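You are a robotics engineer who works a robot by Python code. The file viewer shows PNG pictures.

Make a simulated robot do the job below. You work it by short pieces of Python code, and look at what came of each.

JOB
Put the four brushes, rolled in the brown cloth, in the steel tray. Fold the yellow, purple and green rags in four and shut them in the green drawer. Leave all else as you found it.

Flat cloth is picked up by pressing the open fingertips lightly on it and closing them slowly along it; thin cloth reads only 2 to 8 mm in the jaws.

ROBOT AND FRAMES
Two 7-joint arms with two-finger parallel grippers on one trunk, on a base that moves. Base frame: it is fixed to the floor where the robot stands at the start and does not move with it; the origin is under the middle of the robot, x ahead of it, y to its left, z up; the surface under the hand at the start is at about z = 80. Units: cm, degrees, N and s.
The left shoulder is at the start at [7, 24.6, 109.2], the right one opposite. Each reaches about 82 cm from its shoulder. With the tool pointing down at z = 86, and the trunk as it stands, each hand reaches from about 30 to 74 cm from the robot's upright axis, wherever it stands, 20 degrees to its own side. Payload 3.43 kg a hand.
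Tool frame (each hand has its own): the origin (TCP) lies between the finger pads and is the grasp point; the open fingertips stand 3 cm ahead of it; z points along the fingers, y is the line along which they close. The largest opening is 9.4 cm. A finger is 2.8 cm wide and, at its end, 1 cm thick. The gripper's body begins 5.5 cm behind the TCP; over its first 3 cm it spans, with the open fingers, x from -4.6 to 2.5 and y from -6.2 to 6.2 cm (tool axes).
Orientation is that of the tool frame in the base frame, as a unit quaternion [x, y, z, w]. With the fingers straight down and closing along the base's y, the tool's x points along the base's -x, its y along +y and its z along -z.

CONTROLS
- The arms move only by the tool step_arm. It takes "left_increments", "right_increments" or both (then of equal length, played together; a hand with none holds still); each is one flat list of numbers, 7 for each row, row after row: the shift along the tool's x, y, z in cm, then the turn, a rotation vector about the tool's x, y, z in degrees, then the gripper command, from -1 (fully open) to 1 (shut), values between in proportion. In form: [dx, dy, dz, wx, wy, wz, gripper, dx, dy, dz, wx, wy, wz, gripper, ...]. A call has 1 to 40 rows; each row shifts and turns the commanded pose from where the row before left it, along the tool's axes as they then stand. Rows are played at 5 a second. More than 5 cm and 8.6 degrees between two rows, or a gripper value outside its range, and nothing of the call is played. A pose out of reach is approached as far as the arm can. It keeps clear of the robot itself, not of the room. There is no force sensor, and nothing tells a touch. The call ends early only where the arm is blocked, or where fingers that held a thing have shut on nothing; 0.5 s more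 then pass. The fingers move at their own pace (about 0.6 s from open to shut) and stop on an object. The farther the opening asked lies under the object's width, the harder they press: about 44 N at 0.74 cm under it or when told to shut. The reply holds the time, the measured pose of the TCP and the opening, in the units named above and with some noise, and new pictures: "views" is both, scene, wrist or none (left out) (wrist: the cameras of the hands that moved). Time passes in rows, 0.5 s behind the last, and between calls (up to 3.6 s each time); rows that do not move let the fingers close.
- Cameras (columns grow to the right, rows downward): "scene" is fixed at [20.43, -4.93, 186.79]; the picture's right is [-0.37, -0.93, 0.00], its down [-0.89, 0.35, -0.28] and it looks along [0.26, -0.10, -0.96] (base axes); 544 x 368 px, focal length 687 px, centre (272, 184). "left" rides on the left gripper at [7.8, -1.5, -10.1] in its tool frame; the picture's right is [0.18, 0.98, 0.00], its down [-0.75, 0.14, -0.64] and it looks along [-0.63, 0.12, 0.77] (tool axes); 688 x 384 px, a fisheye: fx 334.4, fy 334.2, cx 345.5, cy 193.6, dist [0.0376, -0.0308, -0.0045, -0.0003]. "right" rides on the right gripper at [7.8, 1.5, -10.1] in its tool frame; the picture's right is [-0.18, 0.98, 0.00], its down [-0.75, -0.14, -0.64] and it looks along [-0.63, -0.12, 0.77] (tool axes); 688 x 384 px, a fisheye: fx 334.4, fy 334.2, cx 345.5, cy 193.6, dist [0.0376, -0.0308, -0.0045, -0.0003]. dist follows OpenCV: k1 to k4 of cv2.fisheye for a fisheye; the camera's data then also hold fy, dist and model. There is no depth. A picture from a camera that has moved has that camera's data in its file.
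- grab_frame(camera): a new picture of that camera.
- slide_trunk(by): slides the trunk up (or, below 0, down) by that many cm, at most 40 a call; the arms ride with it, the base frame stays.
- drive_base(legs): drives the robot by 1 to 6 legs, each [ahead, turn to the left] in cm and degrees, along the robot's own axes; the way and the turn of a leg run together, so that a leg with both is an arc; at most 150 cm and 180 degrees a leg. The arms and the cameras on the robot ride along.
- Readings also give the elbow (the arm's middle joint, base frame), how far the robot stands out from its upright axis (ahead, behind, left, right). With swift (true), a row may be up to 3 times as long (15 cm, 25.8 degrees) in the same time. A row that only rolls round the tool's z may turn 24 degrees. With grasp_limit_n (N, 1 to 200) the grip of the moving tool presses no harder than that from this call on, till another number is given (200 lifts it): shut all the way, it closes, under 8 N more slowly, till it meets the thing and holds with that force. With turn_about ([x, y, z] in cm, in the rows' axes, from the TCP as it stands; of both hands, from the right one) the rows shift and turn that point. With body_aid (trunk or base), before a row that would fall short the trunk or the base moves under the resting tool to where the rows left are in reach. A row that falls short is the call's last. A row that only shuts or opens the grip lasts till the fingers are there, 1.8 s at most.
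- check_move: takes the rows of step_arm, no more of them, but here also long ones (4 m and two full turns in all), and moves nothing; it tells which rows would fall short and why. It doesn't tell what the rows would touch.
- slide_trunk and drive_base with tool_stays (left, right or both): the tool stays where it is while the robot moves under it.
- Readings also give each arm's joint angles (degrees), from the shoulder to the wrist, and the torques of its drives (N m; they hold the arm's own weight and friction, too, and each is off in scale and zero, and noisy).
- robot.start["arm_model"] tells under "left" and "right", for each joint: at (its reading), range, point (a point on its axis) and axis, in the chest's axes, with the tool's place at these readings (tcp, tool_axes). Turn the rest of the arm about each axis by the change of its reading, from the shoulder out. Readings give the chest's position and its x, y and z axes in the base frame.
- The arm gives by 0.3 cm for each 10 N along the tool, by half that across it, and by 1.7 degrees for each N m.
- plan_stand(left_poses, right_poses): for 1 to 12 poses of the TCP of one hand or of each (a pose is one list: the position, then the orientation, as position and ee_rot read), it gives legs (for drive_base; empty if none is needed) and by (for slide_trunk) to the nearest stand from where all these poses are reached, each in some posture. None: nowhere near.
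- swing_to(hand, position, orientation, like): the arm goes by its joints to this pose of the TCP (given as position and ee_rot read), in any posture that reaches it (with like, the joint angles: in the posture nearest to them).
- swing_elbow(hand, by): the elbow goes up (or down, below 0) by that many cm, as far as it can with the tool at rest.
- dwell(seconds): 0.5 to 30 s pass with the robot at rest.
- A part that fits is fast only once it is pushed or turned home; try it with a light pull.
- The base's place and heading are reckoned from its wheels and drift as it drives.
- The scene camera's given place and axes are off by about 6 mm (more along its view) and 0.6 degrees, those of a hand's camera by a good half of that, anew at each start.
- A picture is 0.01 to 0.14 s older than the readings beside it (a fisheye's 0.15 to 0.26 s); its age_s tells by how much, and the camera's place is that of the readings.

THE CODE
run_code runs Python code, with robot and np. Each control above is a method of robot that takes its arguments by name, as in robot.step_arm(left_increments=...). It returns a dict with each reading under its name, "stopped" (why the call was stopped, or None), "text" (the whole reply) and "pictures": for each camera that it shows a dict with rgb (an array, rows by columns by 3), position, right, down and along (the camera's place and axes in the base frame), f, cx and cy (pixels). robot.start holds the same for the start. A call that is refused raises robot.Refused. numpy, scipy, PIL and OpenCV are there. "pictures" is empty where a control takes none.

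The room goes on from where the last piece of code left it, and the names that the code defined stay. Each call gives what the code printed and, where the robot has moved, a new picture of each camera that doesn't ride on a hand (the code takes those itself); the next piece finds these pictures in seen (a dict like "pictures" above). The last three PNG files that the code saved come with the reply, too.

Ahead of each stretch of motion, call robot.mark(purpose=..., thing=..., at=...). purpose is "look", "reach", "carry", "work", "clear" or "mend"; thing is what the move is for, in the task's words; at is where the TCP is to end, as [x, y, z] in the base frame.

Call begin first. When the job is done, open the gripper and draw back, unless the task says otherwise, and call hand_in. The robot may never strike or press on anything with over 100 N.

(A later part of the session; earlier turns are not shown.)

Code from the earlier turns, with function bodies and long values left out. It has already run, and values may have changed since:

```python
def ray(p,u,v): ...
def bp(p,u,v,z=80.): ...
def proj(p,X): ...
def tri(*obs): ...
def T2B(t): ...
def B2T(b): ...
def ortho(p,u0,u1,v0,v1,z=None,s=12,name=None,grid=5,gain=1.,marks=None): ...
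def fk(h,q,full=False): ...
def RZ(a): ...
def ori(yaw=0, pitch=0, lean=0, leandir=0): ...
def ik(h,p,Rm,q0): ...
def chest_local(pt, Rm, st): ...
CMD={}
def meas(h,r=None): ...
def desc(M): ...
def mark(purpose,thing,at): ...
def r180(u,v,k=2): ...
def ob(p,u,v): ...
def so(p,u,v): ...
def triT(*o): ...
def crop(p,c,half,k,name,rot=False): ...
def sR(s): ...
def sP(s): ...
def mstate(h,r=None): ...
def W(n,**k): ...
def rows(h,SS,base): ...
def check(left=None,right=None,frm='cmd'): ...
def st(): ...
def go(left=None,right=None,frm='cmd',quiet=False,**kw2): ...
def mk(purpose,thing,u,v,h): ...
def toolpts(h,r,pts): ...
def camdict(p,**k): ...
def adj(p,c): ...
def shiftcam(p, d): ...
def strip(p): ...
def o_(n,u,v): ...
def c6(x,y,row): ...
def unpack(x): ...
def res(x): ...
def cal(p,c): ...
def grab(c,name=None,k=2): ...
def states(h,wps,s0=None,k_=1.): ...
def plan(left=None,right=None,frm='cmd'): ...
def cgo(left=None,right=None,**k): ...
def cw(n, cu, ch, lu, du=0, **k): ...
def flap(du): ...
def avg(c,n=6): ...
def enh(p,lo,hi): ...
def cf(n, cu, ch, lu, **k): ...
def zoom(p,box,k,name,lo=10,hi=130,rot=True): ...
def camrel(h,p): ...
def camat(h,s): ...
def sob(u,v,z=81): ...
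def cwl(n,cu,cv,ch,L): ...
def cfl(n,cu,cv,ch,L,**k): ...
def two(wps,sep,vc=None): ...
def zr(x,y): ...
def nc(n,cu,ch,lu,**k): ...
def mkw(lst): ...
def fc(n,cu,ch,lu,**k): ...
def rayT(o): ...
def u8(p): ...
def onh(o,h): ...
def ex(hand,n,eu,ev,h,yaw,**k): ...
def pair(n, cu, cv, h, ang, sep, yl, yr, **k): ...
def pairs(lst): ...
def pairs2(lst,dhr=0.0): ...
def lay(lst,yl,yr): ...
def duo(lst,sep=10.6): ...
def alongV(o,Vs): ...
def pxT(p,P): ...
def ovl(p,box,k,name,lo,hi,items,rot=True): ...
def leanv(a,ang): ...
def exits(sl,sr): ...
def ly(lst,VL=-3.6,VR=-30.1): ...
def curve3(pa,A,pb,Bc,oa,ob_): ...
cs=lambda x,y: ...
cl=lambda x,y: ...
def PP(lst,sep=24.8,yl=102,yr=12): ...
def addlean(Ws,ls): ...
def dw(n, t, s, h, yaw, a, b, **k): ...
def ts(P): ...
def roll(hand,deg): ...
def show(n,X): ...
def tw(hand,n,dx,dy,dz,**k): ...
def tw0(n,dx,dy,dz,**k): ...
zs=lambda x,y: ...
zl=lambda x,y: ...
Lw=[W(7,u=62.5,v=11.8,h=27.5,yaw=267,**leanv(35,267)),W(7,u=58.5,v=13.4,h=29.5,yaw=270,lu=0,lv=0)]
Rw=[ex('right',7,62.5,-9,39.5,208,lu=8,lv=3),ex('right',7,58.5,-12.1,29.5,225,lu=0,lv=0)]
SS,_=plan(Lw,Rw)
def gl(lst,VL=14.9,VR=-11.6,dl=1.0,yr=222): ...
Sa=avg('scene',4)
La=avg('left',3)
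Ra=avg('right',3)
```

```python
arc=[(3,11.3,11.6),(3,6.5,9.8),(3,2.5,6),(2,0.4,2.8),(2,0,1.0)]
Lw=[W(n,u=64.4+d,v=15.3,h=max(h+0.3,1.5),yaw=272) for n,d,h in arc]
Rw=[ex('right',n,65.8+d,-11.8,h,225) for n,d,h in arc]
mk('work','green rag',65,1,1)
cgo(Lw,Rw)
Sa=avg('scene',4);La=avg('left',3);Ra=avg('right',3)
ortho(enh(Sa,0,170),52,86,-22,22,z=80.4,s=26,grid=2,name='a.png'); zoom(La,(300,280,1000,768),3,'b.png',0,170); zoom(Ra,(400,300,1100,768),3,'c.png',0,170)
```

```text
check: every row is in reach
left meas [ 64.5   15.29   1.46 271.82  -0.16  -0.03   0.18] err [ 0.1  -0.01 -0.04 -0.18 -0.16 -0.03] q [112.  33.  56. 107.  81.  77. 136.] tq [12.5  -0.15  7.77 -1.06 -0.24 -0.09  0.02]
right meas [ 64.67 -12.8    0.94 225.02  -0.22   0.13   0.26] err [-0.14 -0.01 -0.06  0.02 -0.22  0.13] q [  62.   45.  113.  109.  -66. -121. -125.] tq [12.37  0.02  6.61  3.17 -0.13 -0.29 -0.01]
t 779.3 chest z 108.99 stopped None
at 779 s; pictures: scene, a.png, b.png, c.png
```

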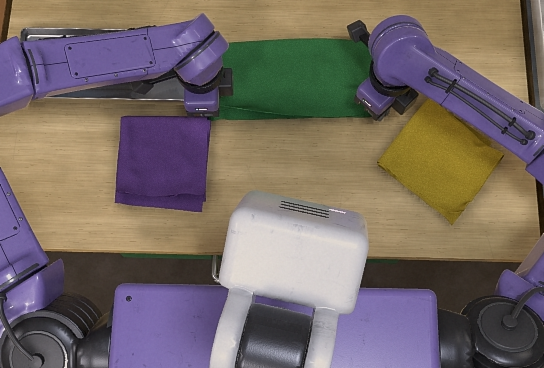

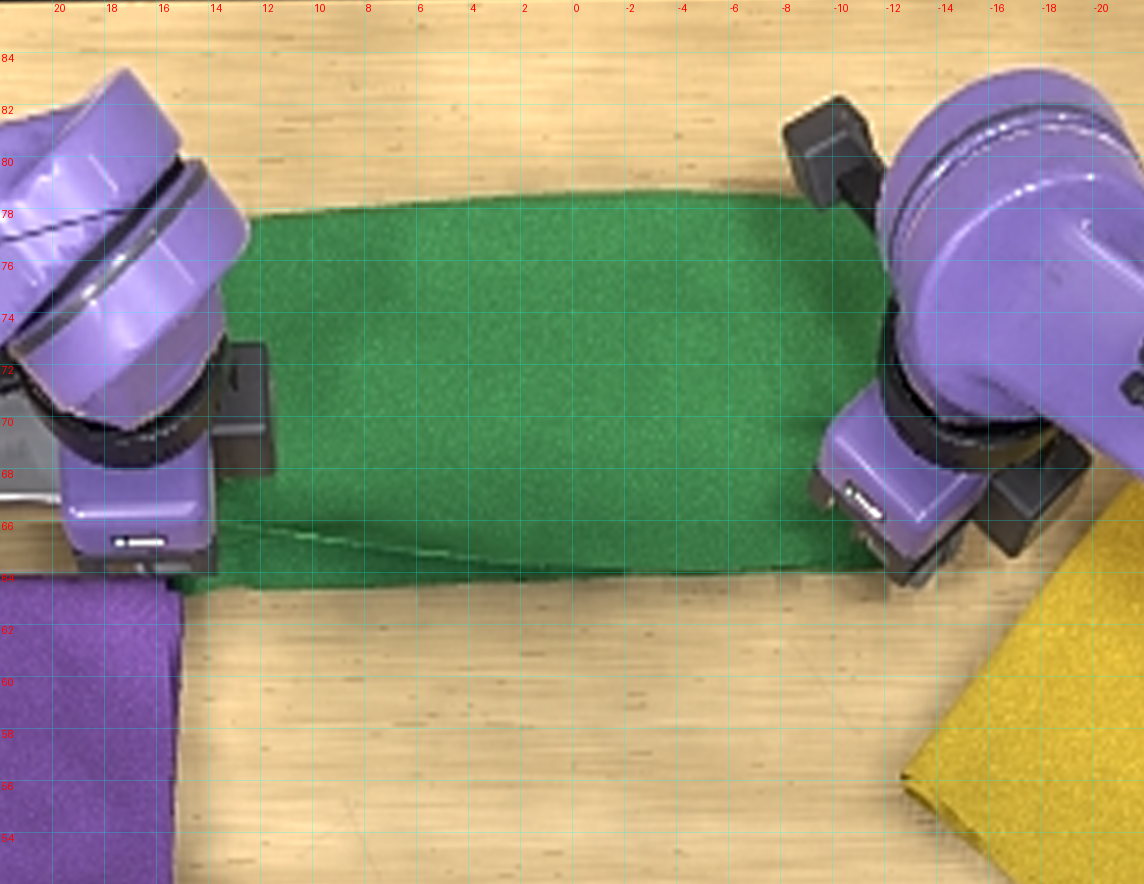

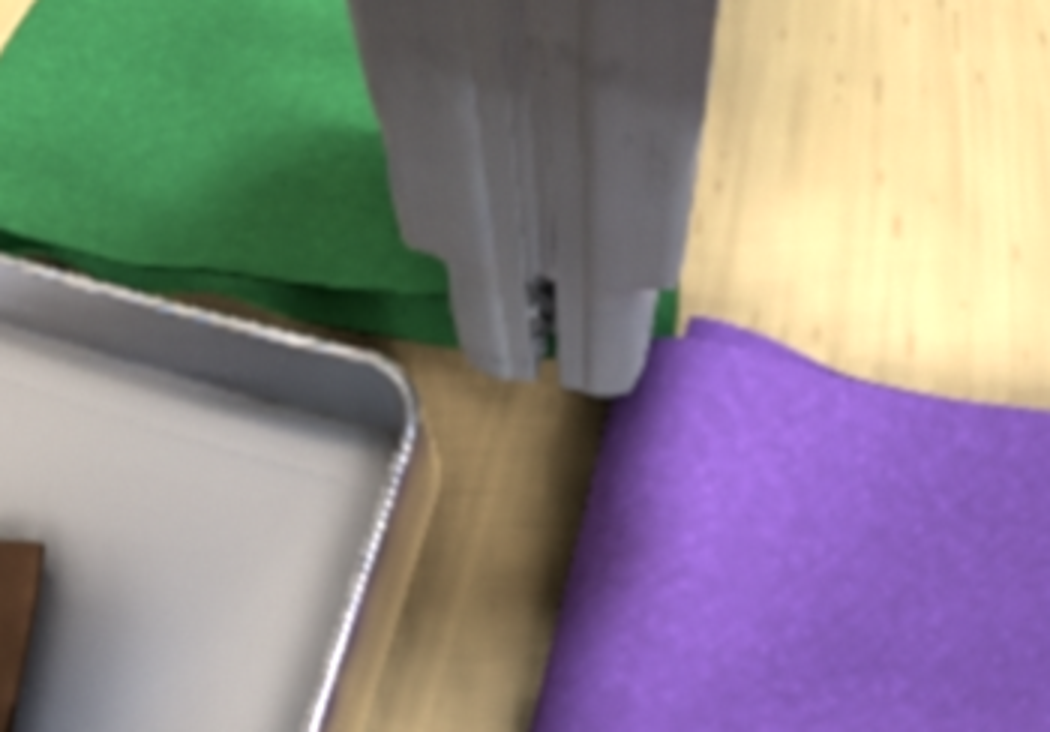

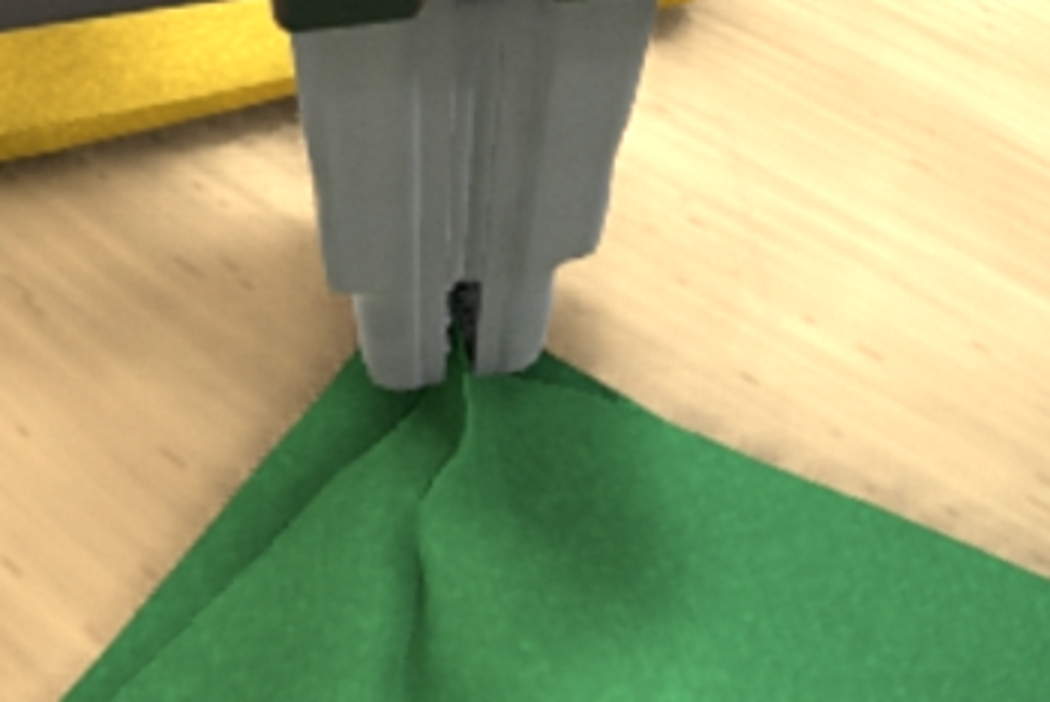

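```python
import inspect
print(st())
print(CMD)
ps=avg('scene',3)
ortho(enh(ps,0,255),42,90,-38,52,z=0,s=10,grid=5,name='o.png')
pl=grab('left','l.png');pr=grab('right','r.png')
```

```text
left meas [ 64.5   15.29   1.46 271.82  -0.16  -0.03   0.18] err [ 0.1  -0.01 -0.04 -0.18 -0.16 -0.03] q [112.  33.  56. 107.  81.  77. 136.] tq [12.5  -0.15  7.77 -1.06 -0.24 -0.09  0.02]
right meas [ 64.67 -12.8    0.94 225.02  -0.22   0.13   0.26] err [-0.14 -0.01 -0.06  0.02 -0.22  0.13] q [  62.   45.  113.  109.  -66. -121. -125.] tq [12.37  0.02  6.61  3.17 -0.13 -0.29 -0.01]
t 779.3 chest z 108.99 stopped None
None
{'left': array([ 64.4,  15.3,   1.5, 272. ,   0. ,  -0. ,   0. ]), 'right': array([ 64.81, -12.79,   1.  , 225.  ,   0.  ,   0.  ,  -0.  ])}
at 779 s; pictures: o.png, l.png, r.png
```

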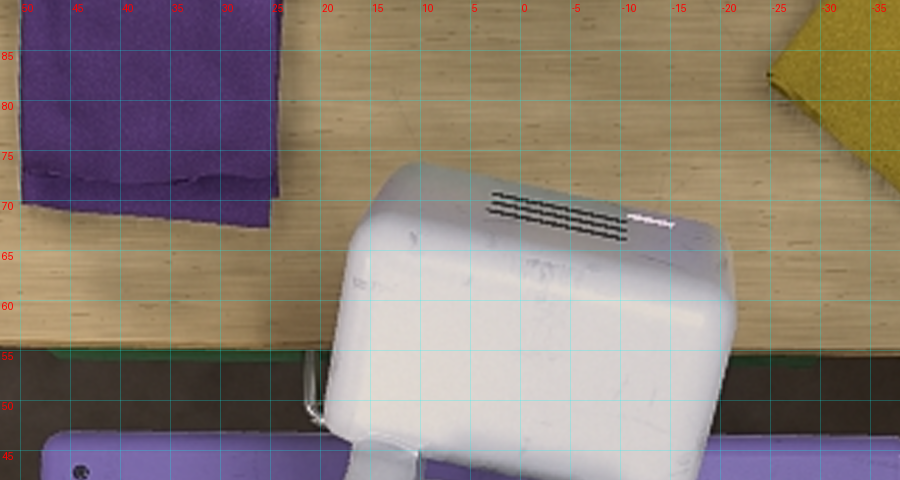

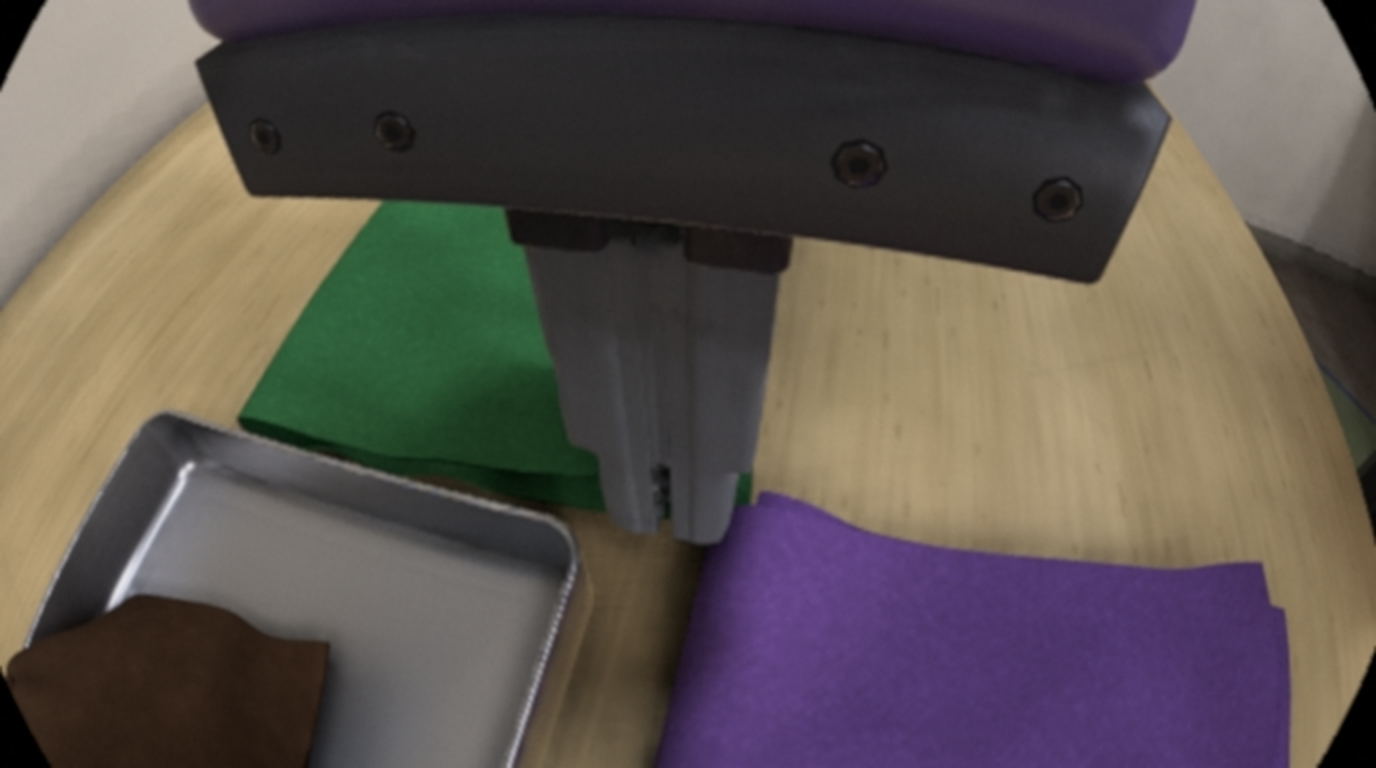

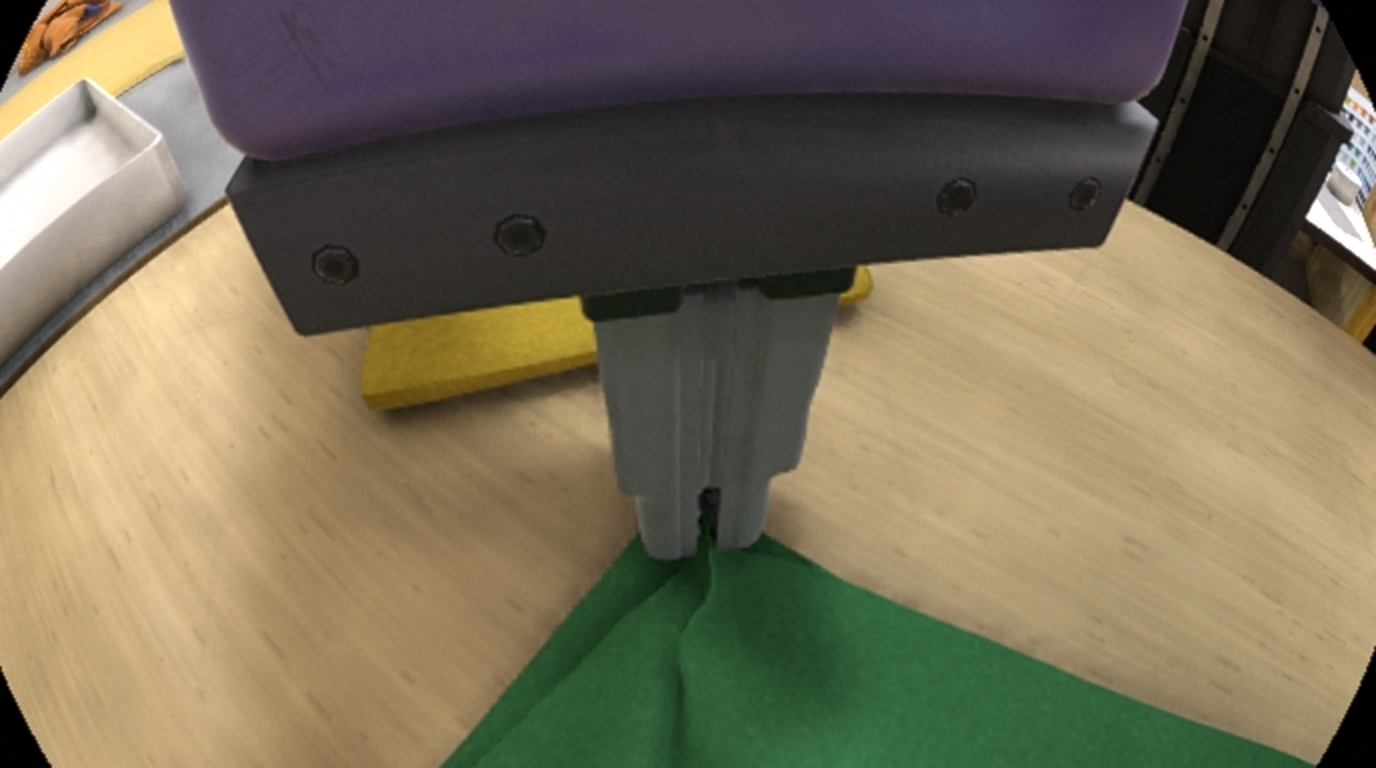

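```python
ortho(enh(ps,0,255),42,90,-38,52,s=12,grid=5,name='o.png')
```

```text
at 779 s; pictures: o.png
```

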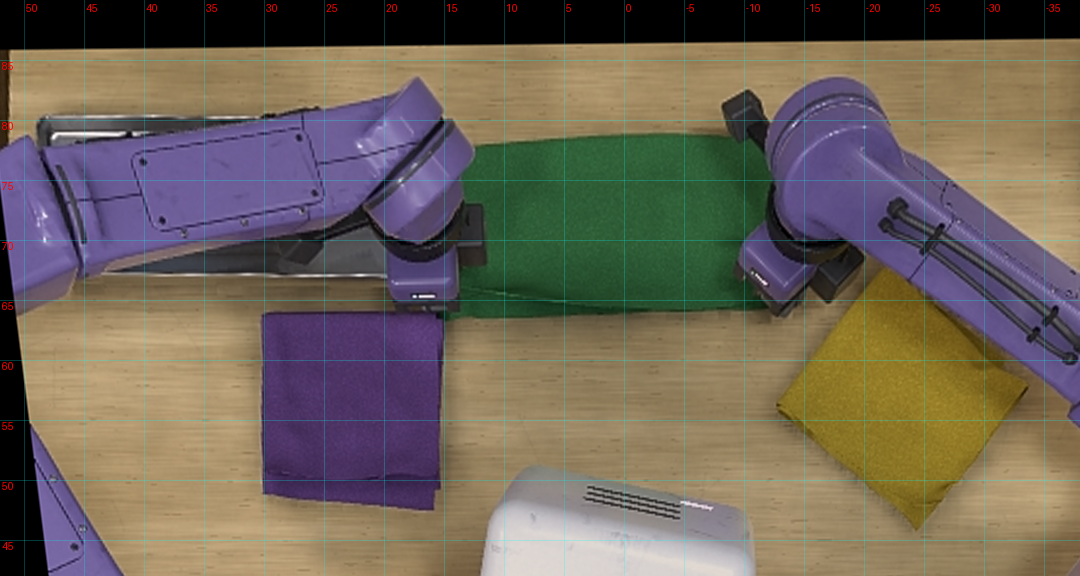

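```python
mk('clear','green rag',63.3,14.5,8)
L=[W(3,u=63.9,h=1.5,w=2.4),W(2,u=63.0,h=1.7,w=2.6),W(2,u=62.8,h=4.5,w=2.8),W(3,u=63,v=13.5,h=9,yaw=255,w=3.4)]
R=[W(3,w=3.2),W(2,dh=0.3),W(2,h=4.5),W(3,u=67,v=-14.5,h=10,yaw=205,w=3.6)]
cgo(L,R)
pl=grab('left','l.png');pr=grab('right','r.png')
ps=avg('scene',3); ortho(enh(ps,0,255),42,90,-38,52,s=12,grid=5,name='o.png')
```

```text
check: every row is in reach
left meas [ 63.1   13.51   8.97 254.97   0.     0.     3.48] err [ 0.1   0.01 -0.03 -0.03 -0.    0.  ] q [120.  33.  61. 110.  86.  85. 117.] tq [12.51 -0.1   7.33 -1.9  -0.2  -0.02  0.  ]
right meas [ 66.87 -14.52   9.93 205.17  -0.15   0.06   3.46] err [-0.13 -0.02 -0.07  0.17 -0.15  0.06] q [  77.   47.  110.  105.  -50. -128. -103.] tq [13.74 -0.59  6.71  1.42 -0.15 -0.14 -0.02]
t 782.2 chest z 108.97 stopped None
at 782 s; pictures: scene, l.png, r.png, o.png
```

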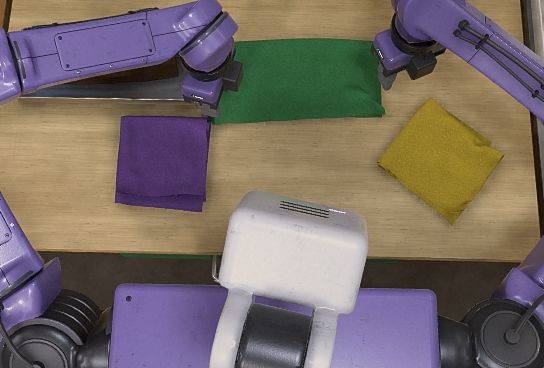

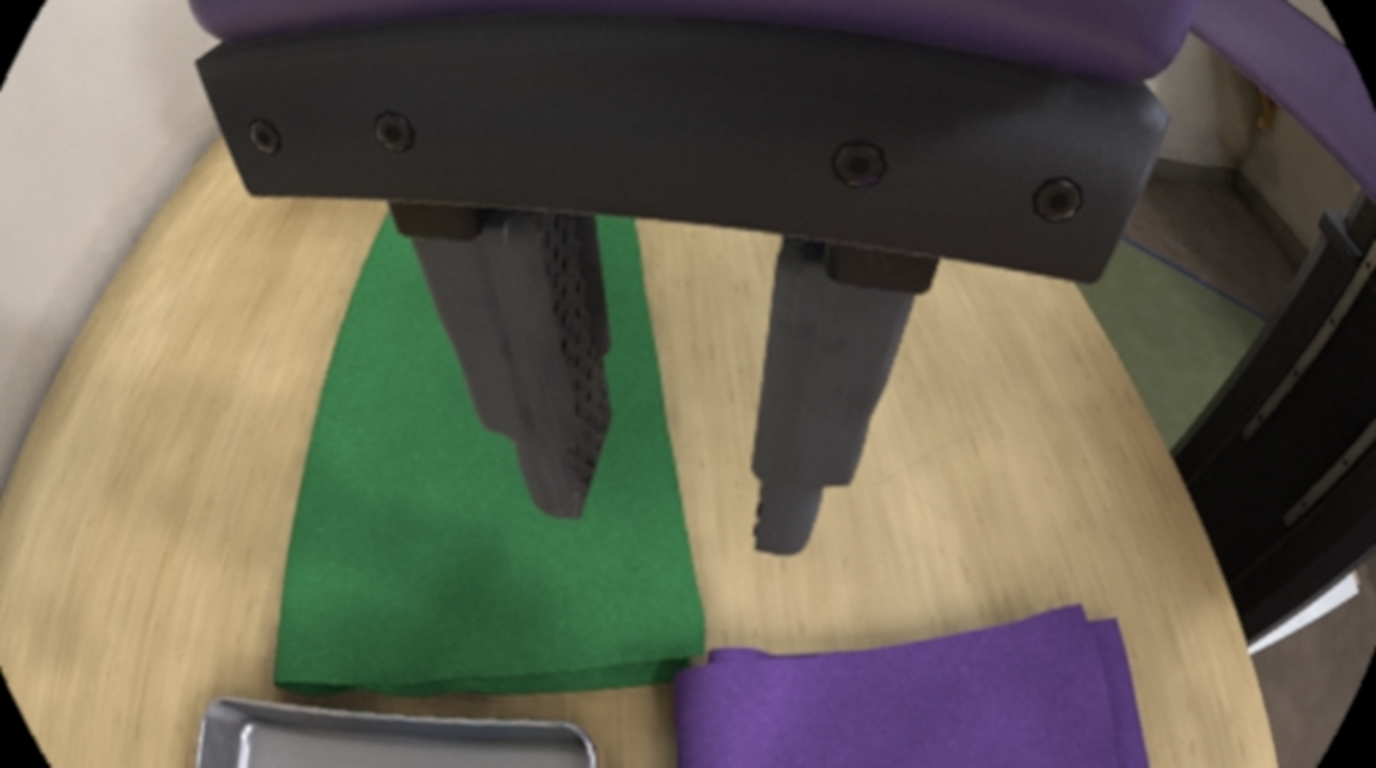

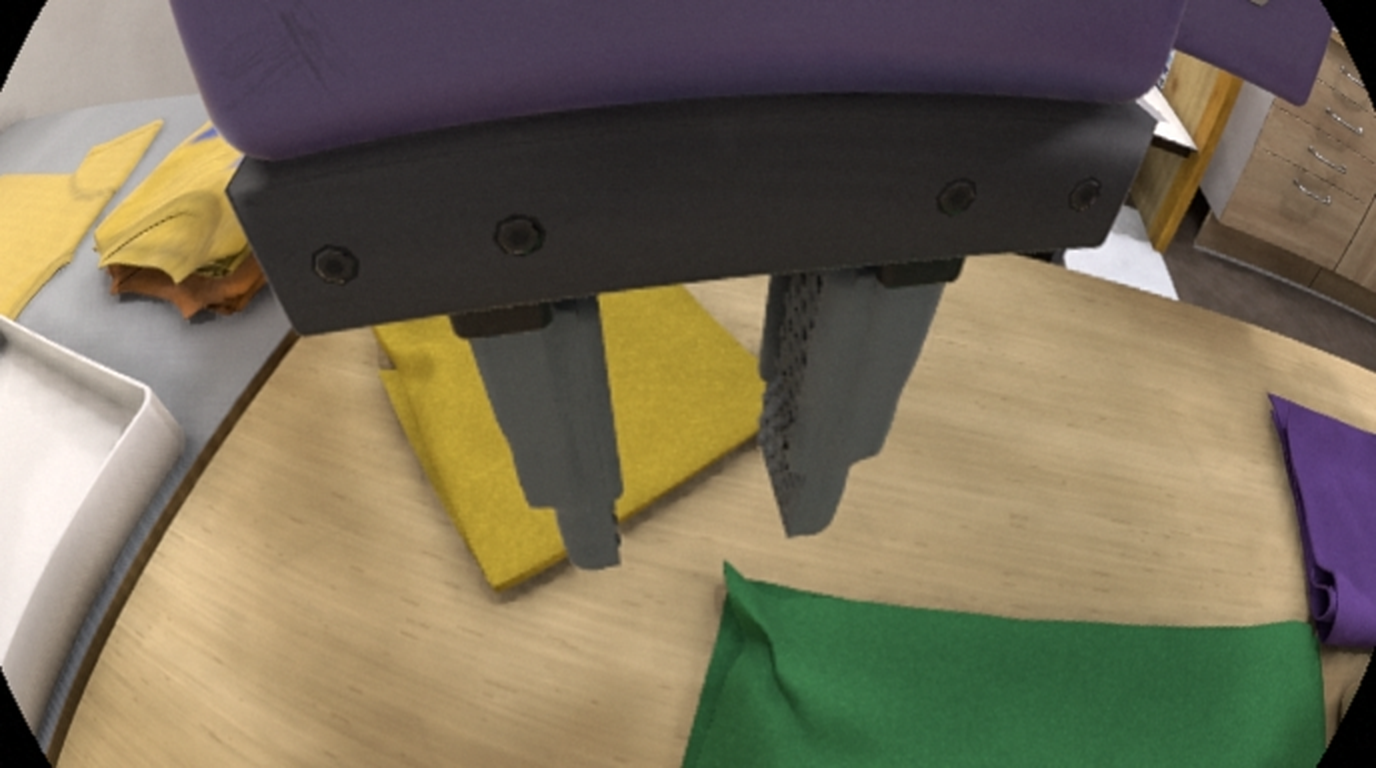

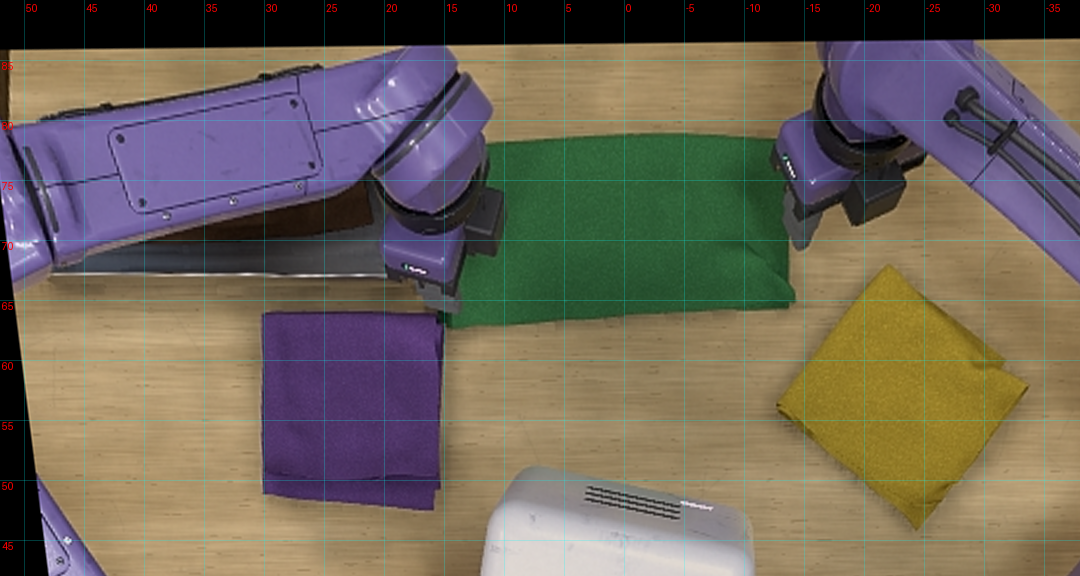

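```python
print('left end', [onh(ob(pl,*q),0.3) for q in [(275,685),(705,652),(690,660),(670,685),(450,675),(450,695)]])
print('right end',[onh(ob(pr,*q),0.3) for q in [(725,563),(727,590),(685,760),(750,582),(1305,622)]])
ortho(enh(pr,0,255),58,84,-22,4,s=30,grid=2,name='a.png')
ortho(enh(pl,0,200),58,84,0,26,s=30,grid=2,name='b.png')
ortho(enh(ps,0,200),58,84,-22,4,s=30,grid=2,name='c.png')
```

```text
left end [array([77.4, 16.1, 80.3]), array([62.4, 14.8, 80.3]), array([62.9, 15. , 80.3]), array([63.5, 15.8, 80.3]), array([70.7, 15.3, 80.3]), array([70.7, 16. , 80.3])]
right end [array([ 64.1, -13.9,  80.3]), array([ 65.1, -13.6,  80.3]), array([ 71.5, -13.5,  80.3]), array([ 64.6, -12.8,  80.3]), array([62.7, 14.7, 80.3])]
at 782 s; pictures: a.png, b.png, c.png
```

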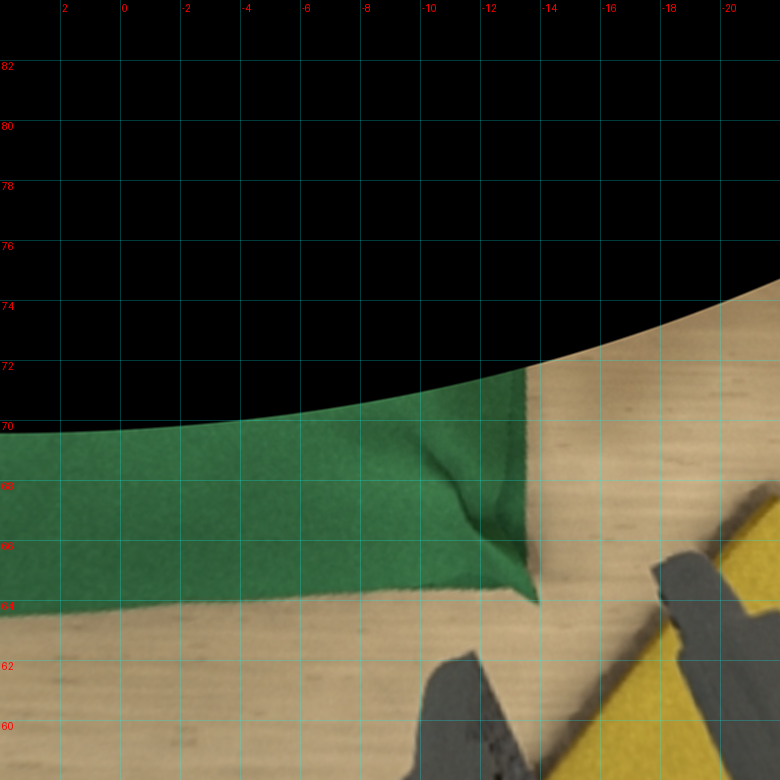

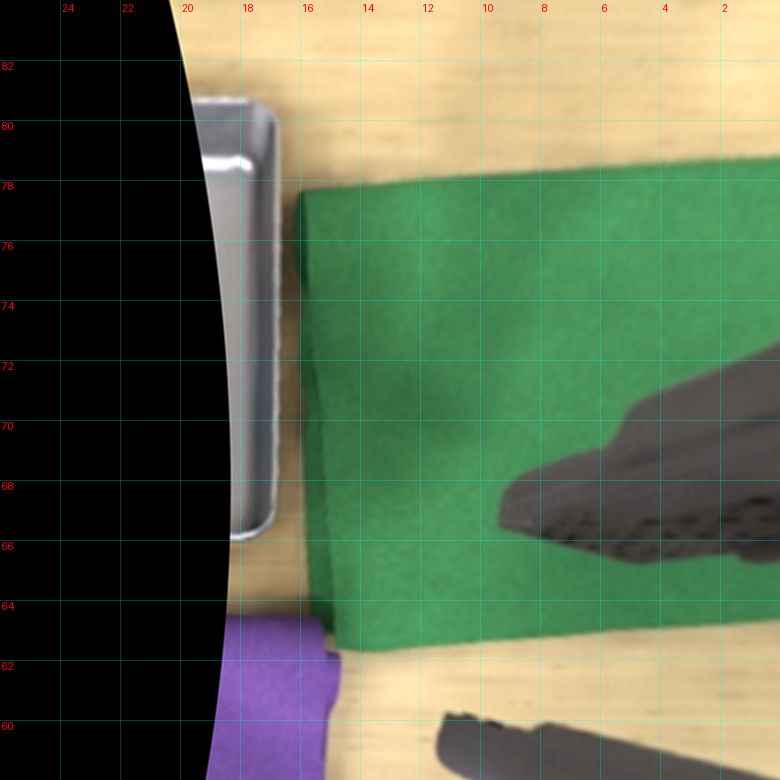

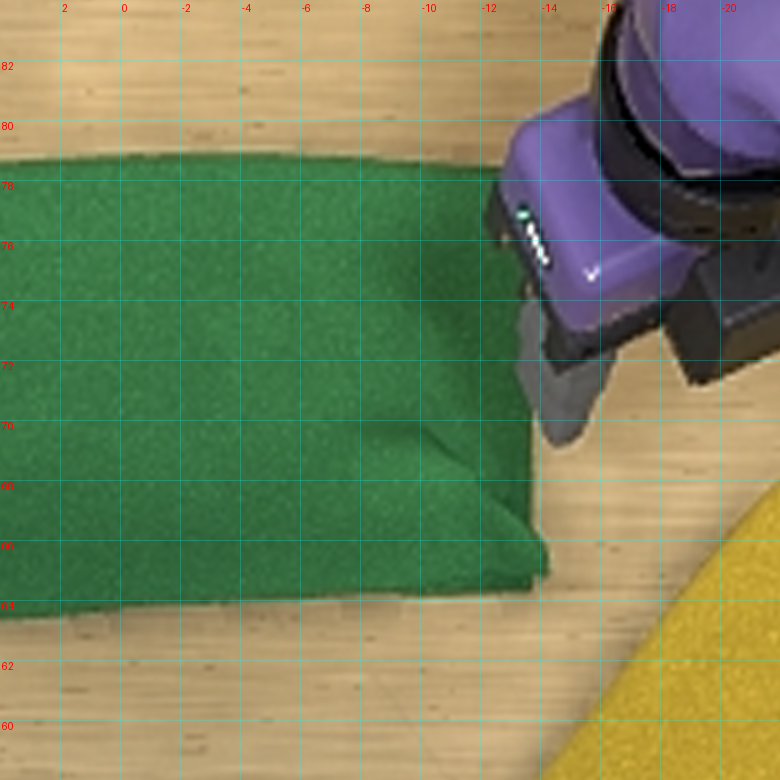

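```python
mk('reach','green rag',66,-12.35,4)
L=[W(15,u=62,v=2,h=10,yaw=128,w=3.7),W(11,u=63,v=-8,h=8,yaw=35,lu=2,lv=2),W(5,u=66,v=-12.35,h=4,yaw=0,lu=3,lv=4)]
R=[W(20,u=76,v=-15,h=9,yaw=185,lu=-2,lv=2,w=3.7),W(11,u=76.3,v=-12.35,h=4,yaw=180,lu=-3,lv=4)]
cgo(L,R)
pl=grab('left','l.png');pr=grab('right','r.png')
a=ortho(enh(pl,0,220),58,84,-22,4,s=24,grid=2,name='a.png')
b=ortho(enh(pr,0,255),58,84,-22,4,s=24,grid=2,name='b.png')
from PIL import Image
Image.fromarray(np.hstack([np.array(Image.open('a.png')),np.array(Image.open('b.png'))])).save('ab.png')
Image.open('l.png').save('l.png');Image.open('r.png').save('r.png')
```

```text
check: every row is in reach
left meas [ 66.01 -12.31   4.     0.84   2.8    3.98   3.78] err [ 0.01  0.04  0.    0.84 -0.2  -0.02] q [ 104.  -21.   64.   55.   88.   91. -137.] tq [13.    3.61  5.79 -2.35 -0.27 -0.12 -0.04]
right meas [ 76.13 -12.37   3.95 180.25  -2.96   4.19   3.76] err [-0.17 -0.02 -0.05  0.25  0.04  0.19] q [  75.   32.  108.   76.  -60. -118.  -99.] tq [15.94 -0.39  6.18  2.37 -0.01 -0.04 -0.08]
t 790.0 chest z 108.97 stopped None
at 790 s; pictures: scene, ab.png, l.png, r.png
```

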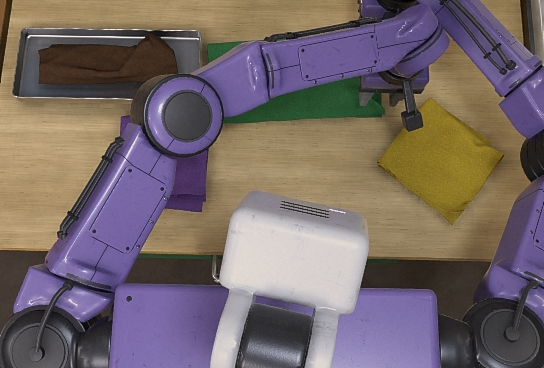

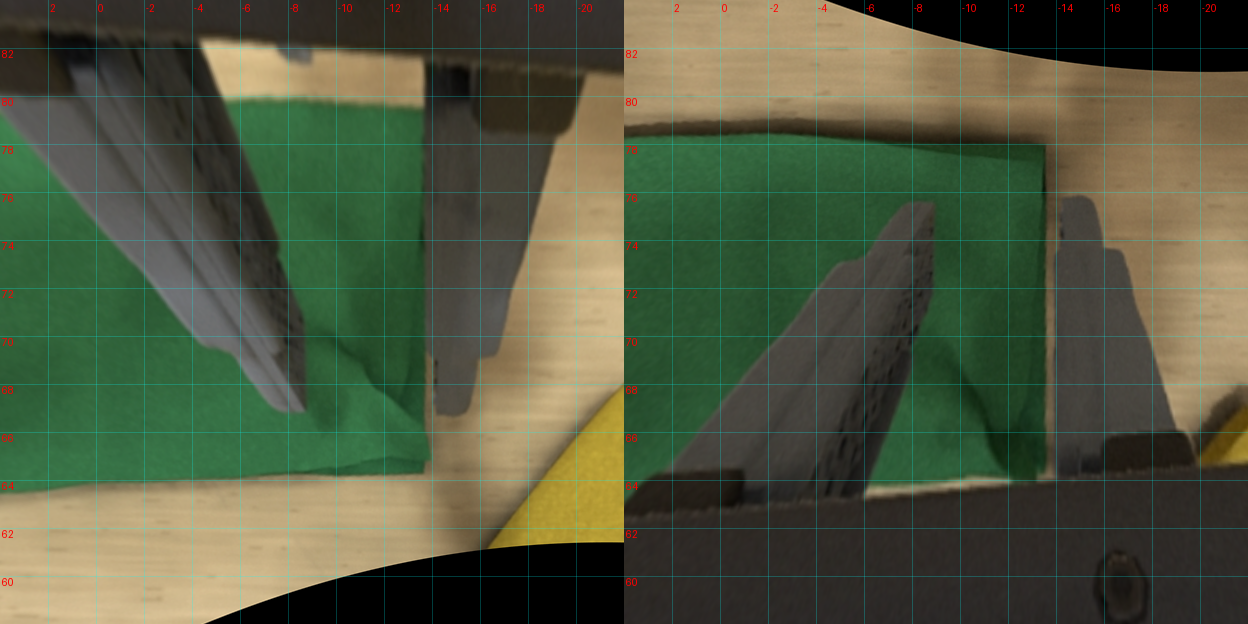

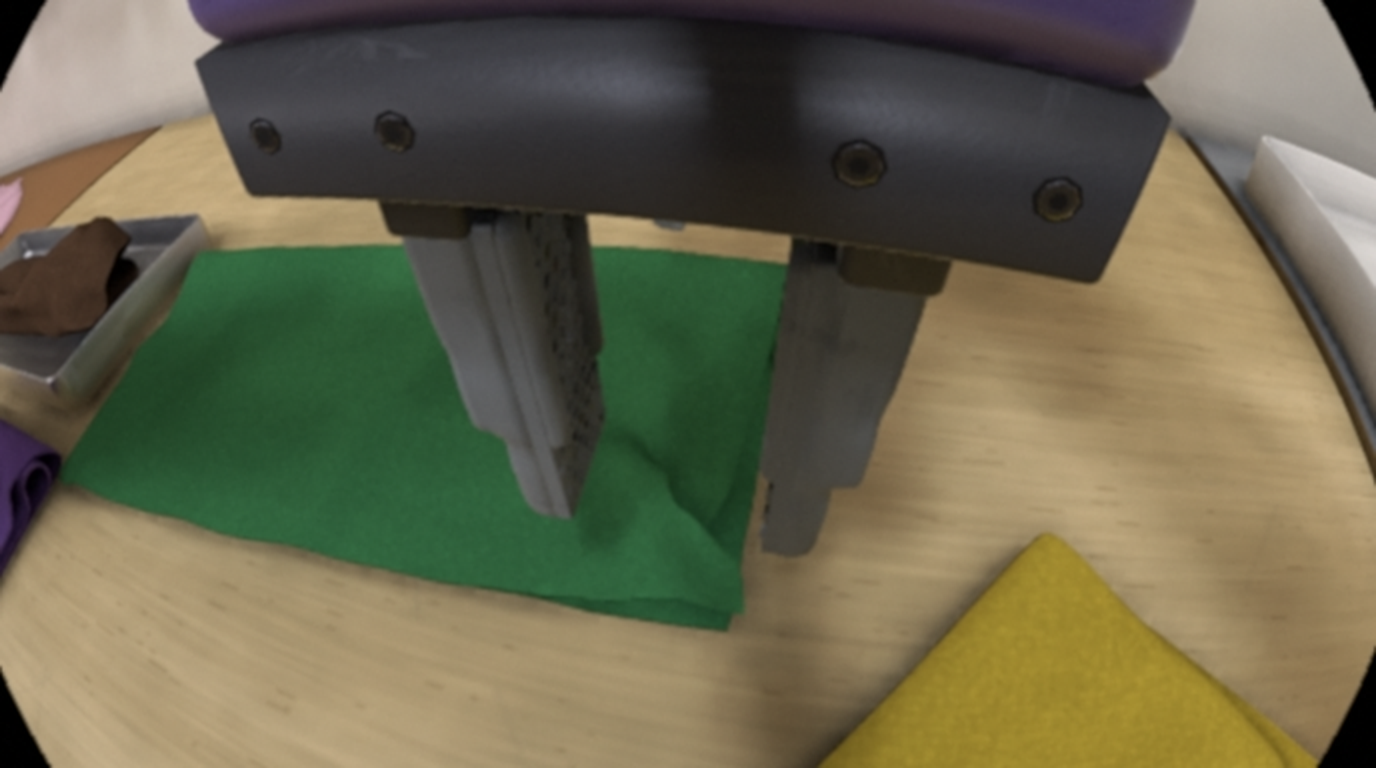

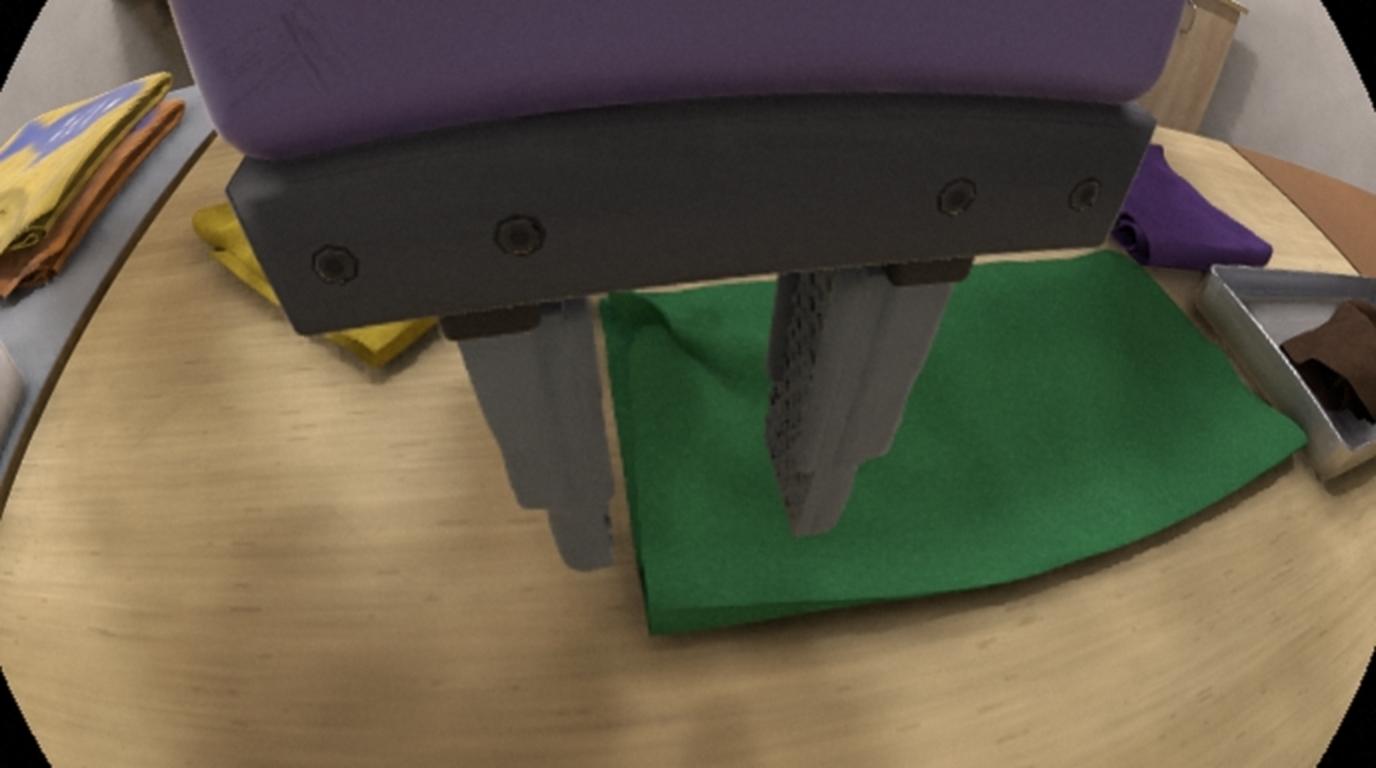

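```python
mk('reach','green rag',66,-10.9,0)
L=[W(4,h=0.12),W(1),W(6,v=-10.9,h=0.0,w=0),W(2)]
R=[W(4,u=76.2,h=0.12),W(1),W(6,v=-10.9,h=0.0,w=0),W(2)]
cgo(L,R,grasp_limit_n=20)
pl=grab('left','l.png');pr=grab('right','r.png')
```

```text
check: every row is in reach
left meas [ 65.93 -10.8    0.28   0.84   3.18   3.83   0.46] err [-0.07  0.1   0.28  0.84  0.18 -0.17] q [ 100.  -18.   62.   59.   86.   86. -133.] tq [12.43  1.72  5.7  -1.64  0.06  0.2  -0.03]
right meas [ 75.97 -10.75   0.31 180.01  -2.93   4.09   0.28] err [-0.23  0.15  0.31  0.01  0.07  0.09] q [  74.   30.  104.   74.  -64. -110. -102.] tq [12.63  0.61  4.07  1.81 -0.3  -0.38 -0.1 ]
t 793.0 chest z 108.92 stopped None
at 793 s; pictures: scene, l.png, r.png
```

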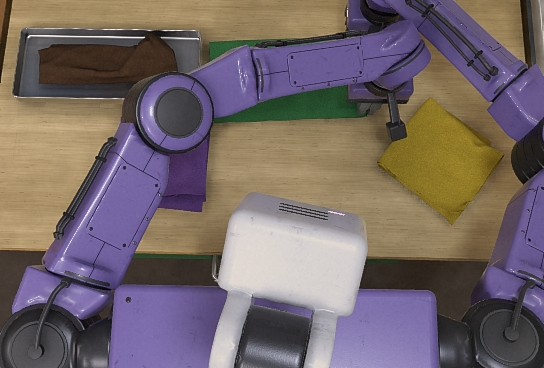

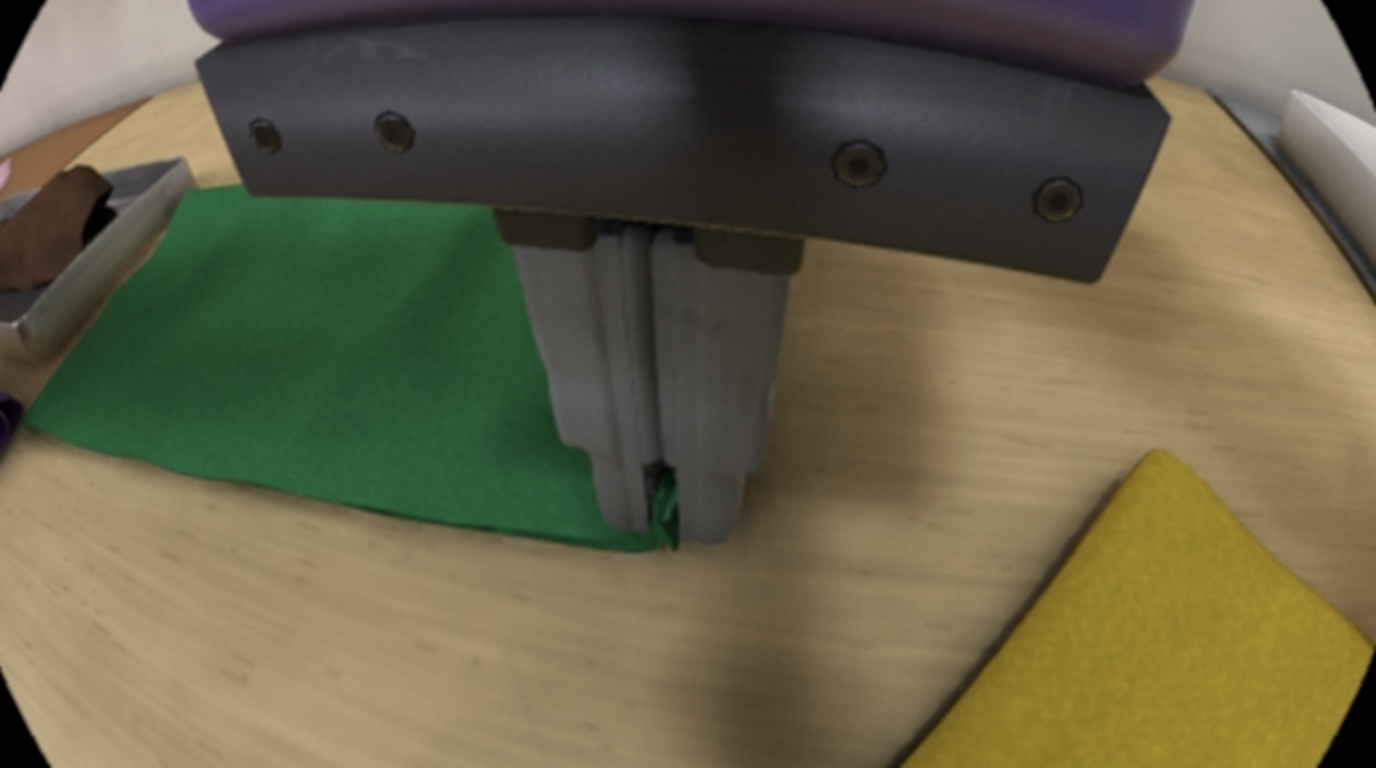

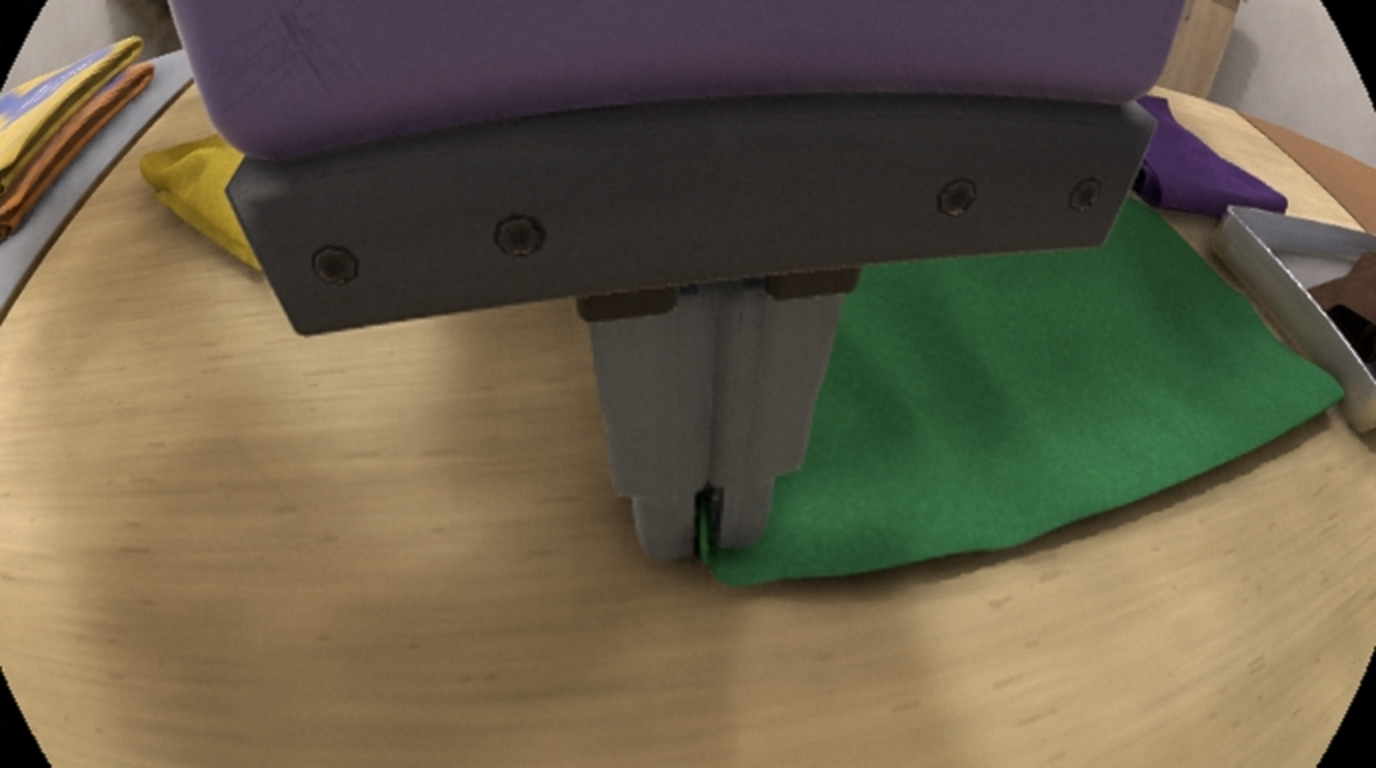

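```python
mk('work','green rag',65.5,3,11)
def both(n,v,h,du,lvl,lvr,**k):
    return W(n,u=66+du,v=v,h=h,lv=lvl,**k),W(n,u=76.2+du,v=v,h=h,lv=lvr,**k)
P=[both(2,-11.3,1.5,0,1,2),both(4,-13.3,5,0,-6,0),both(3,-10,9.8,-0.1,-4,2),both(3,-3.5,12.0,-0.3,0,5),both(3,3,10.2,-0.5,2,8)]
L=[p[0] for p in P];R=[p[1] for p in P]
cgo(L,R)
pl=grab('left','l.png');pr=grab('right','r.png')
a=ortho(enh(pl,0,220),58,84,-6,20,s=24,grid=2,name='a.png')
b=ortho(enh(pr,0,255),58,84,-6,20,s=24,grid=2,name='b.png')
Image.fromarray(np.hstack([np.array(Image.open('a.png')),np.array(Image.open('b.png'))])).save('ab.png')
Image.open('l.png').save('l.png');Image.open('r.png').save('r.png')
```

```text
check: every row is in reach
left meas [65.33  3.06 10.32  0.61  2.84  2.11  0.5 ] err [-0.17  0.06  0.12  0.61 -0.16  0.11] q [ 118.   12.   65.   93.   88.   87. -133.] tq [13.31  2.36  7.53 -2.08  0.    0.1  -0.04]
right meas [ 75.53   3.    10.13 180.1   -3.05   8.16   0.28] err [-0.17 -0.   -0.07  0.1  -0.05  0.16] q [  85.   12.  103.   64.  -53. -116.  -89.] tq [17.57 -1.6   5.65  1.58  0.03 -0.09  0.  ]
t 796.7 chest z 108.87 stopped None
at 797 s; pictures: scene, ab.png, l.png, r.png
```

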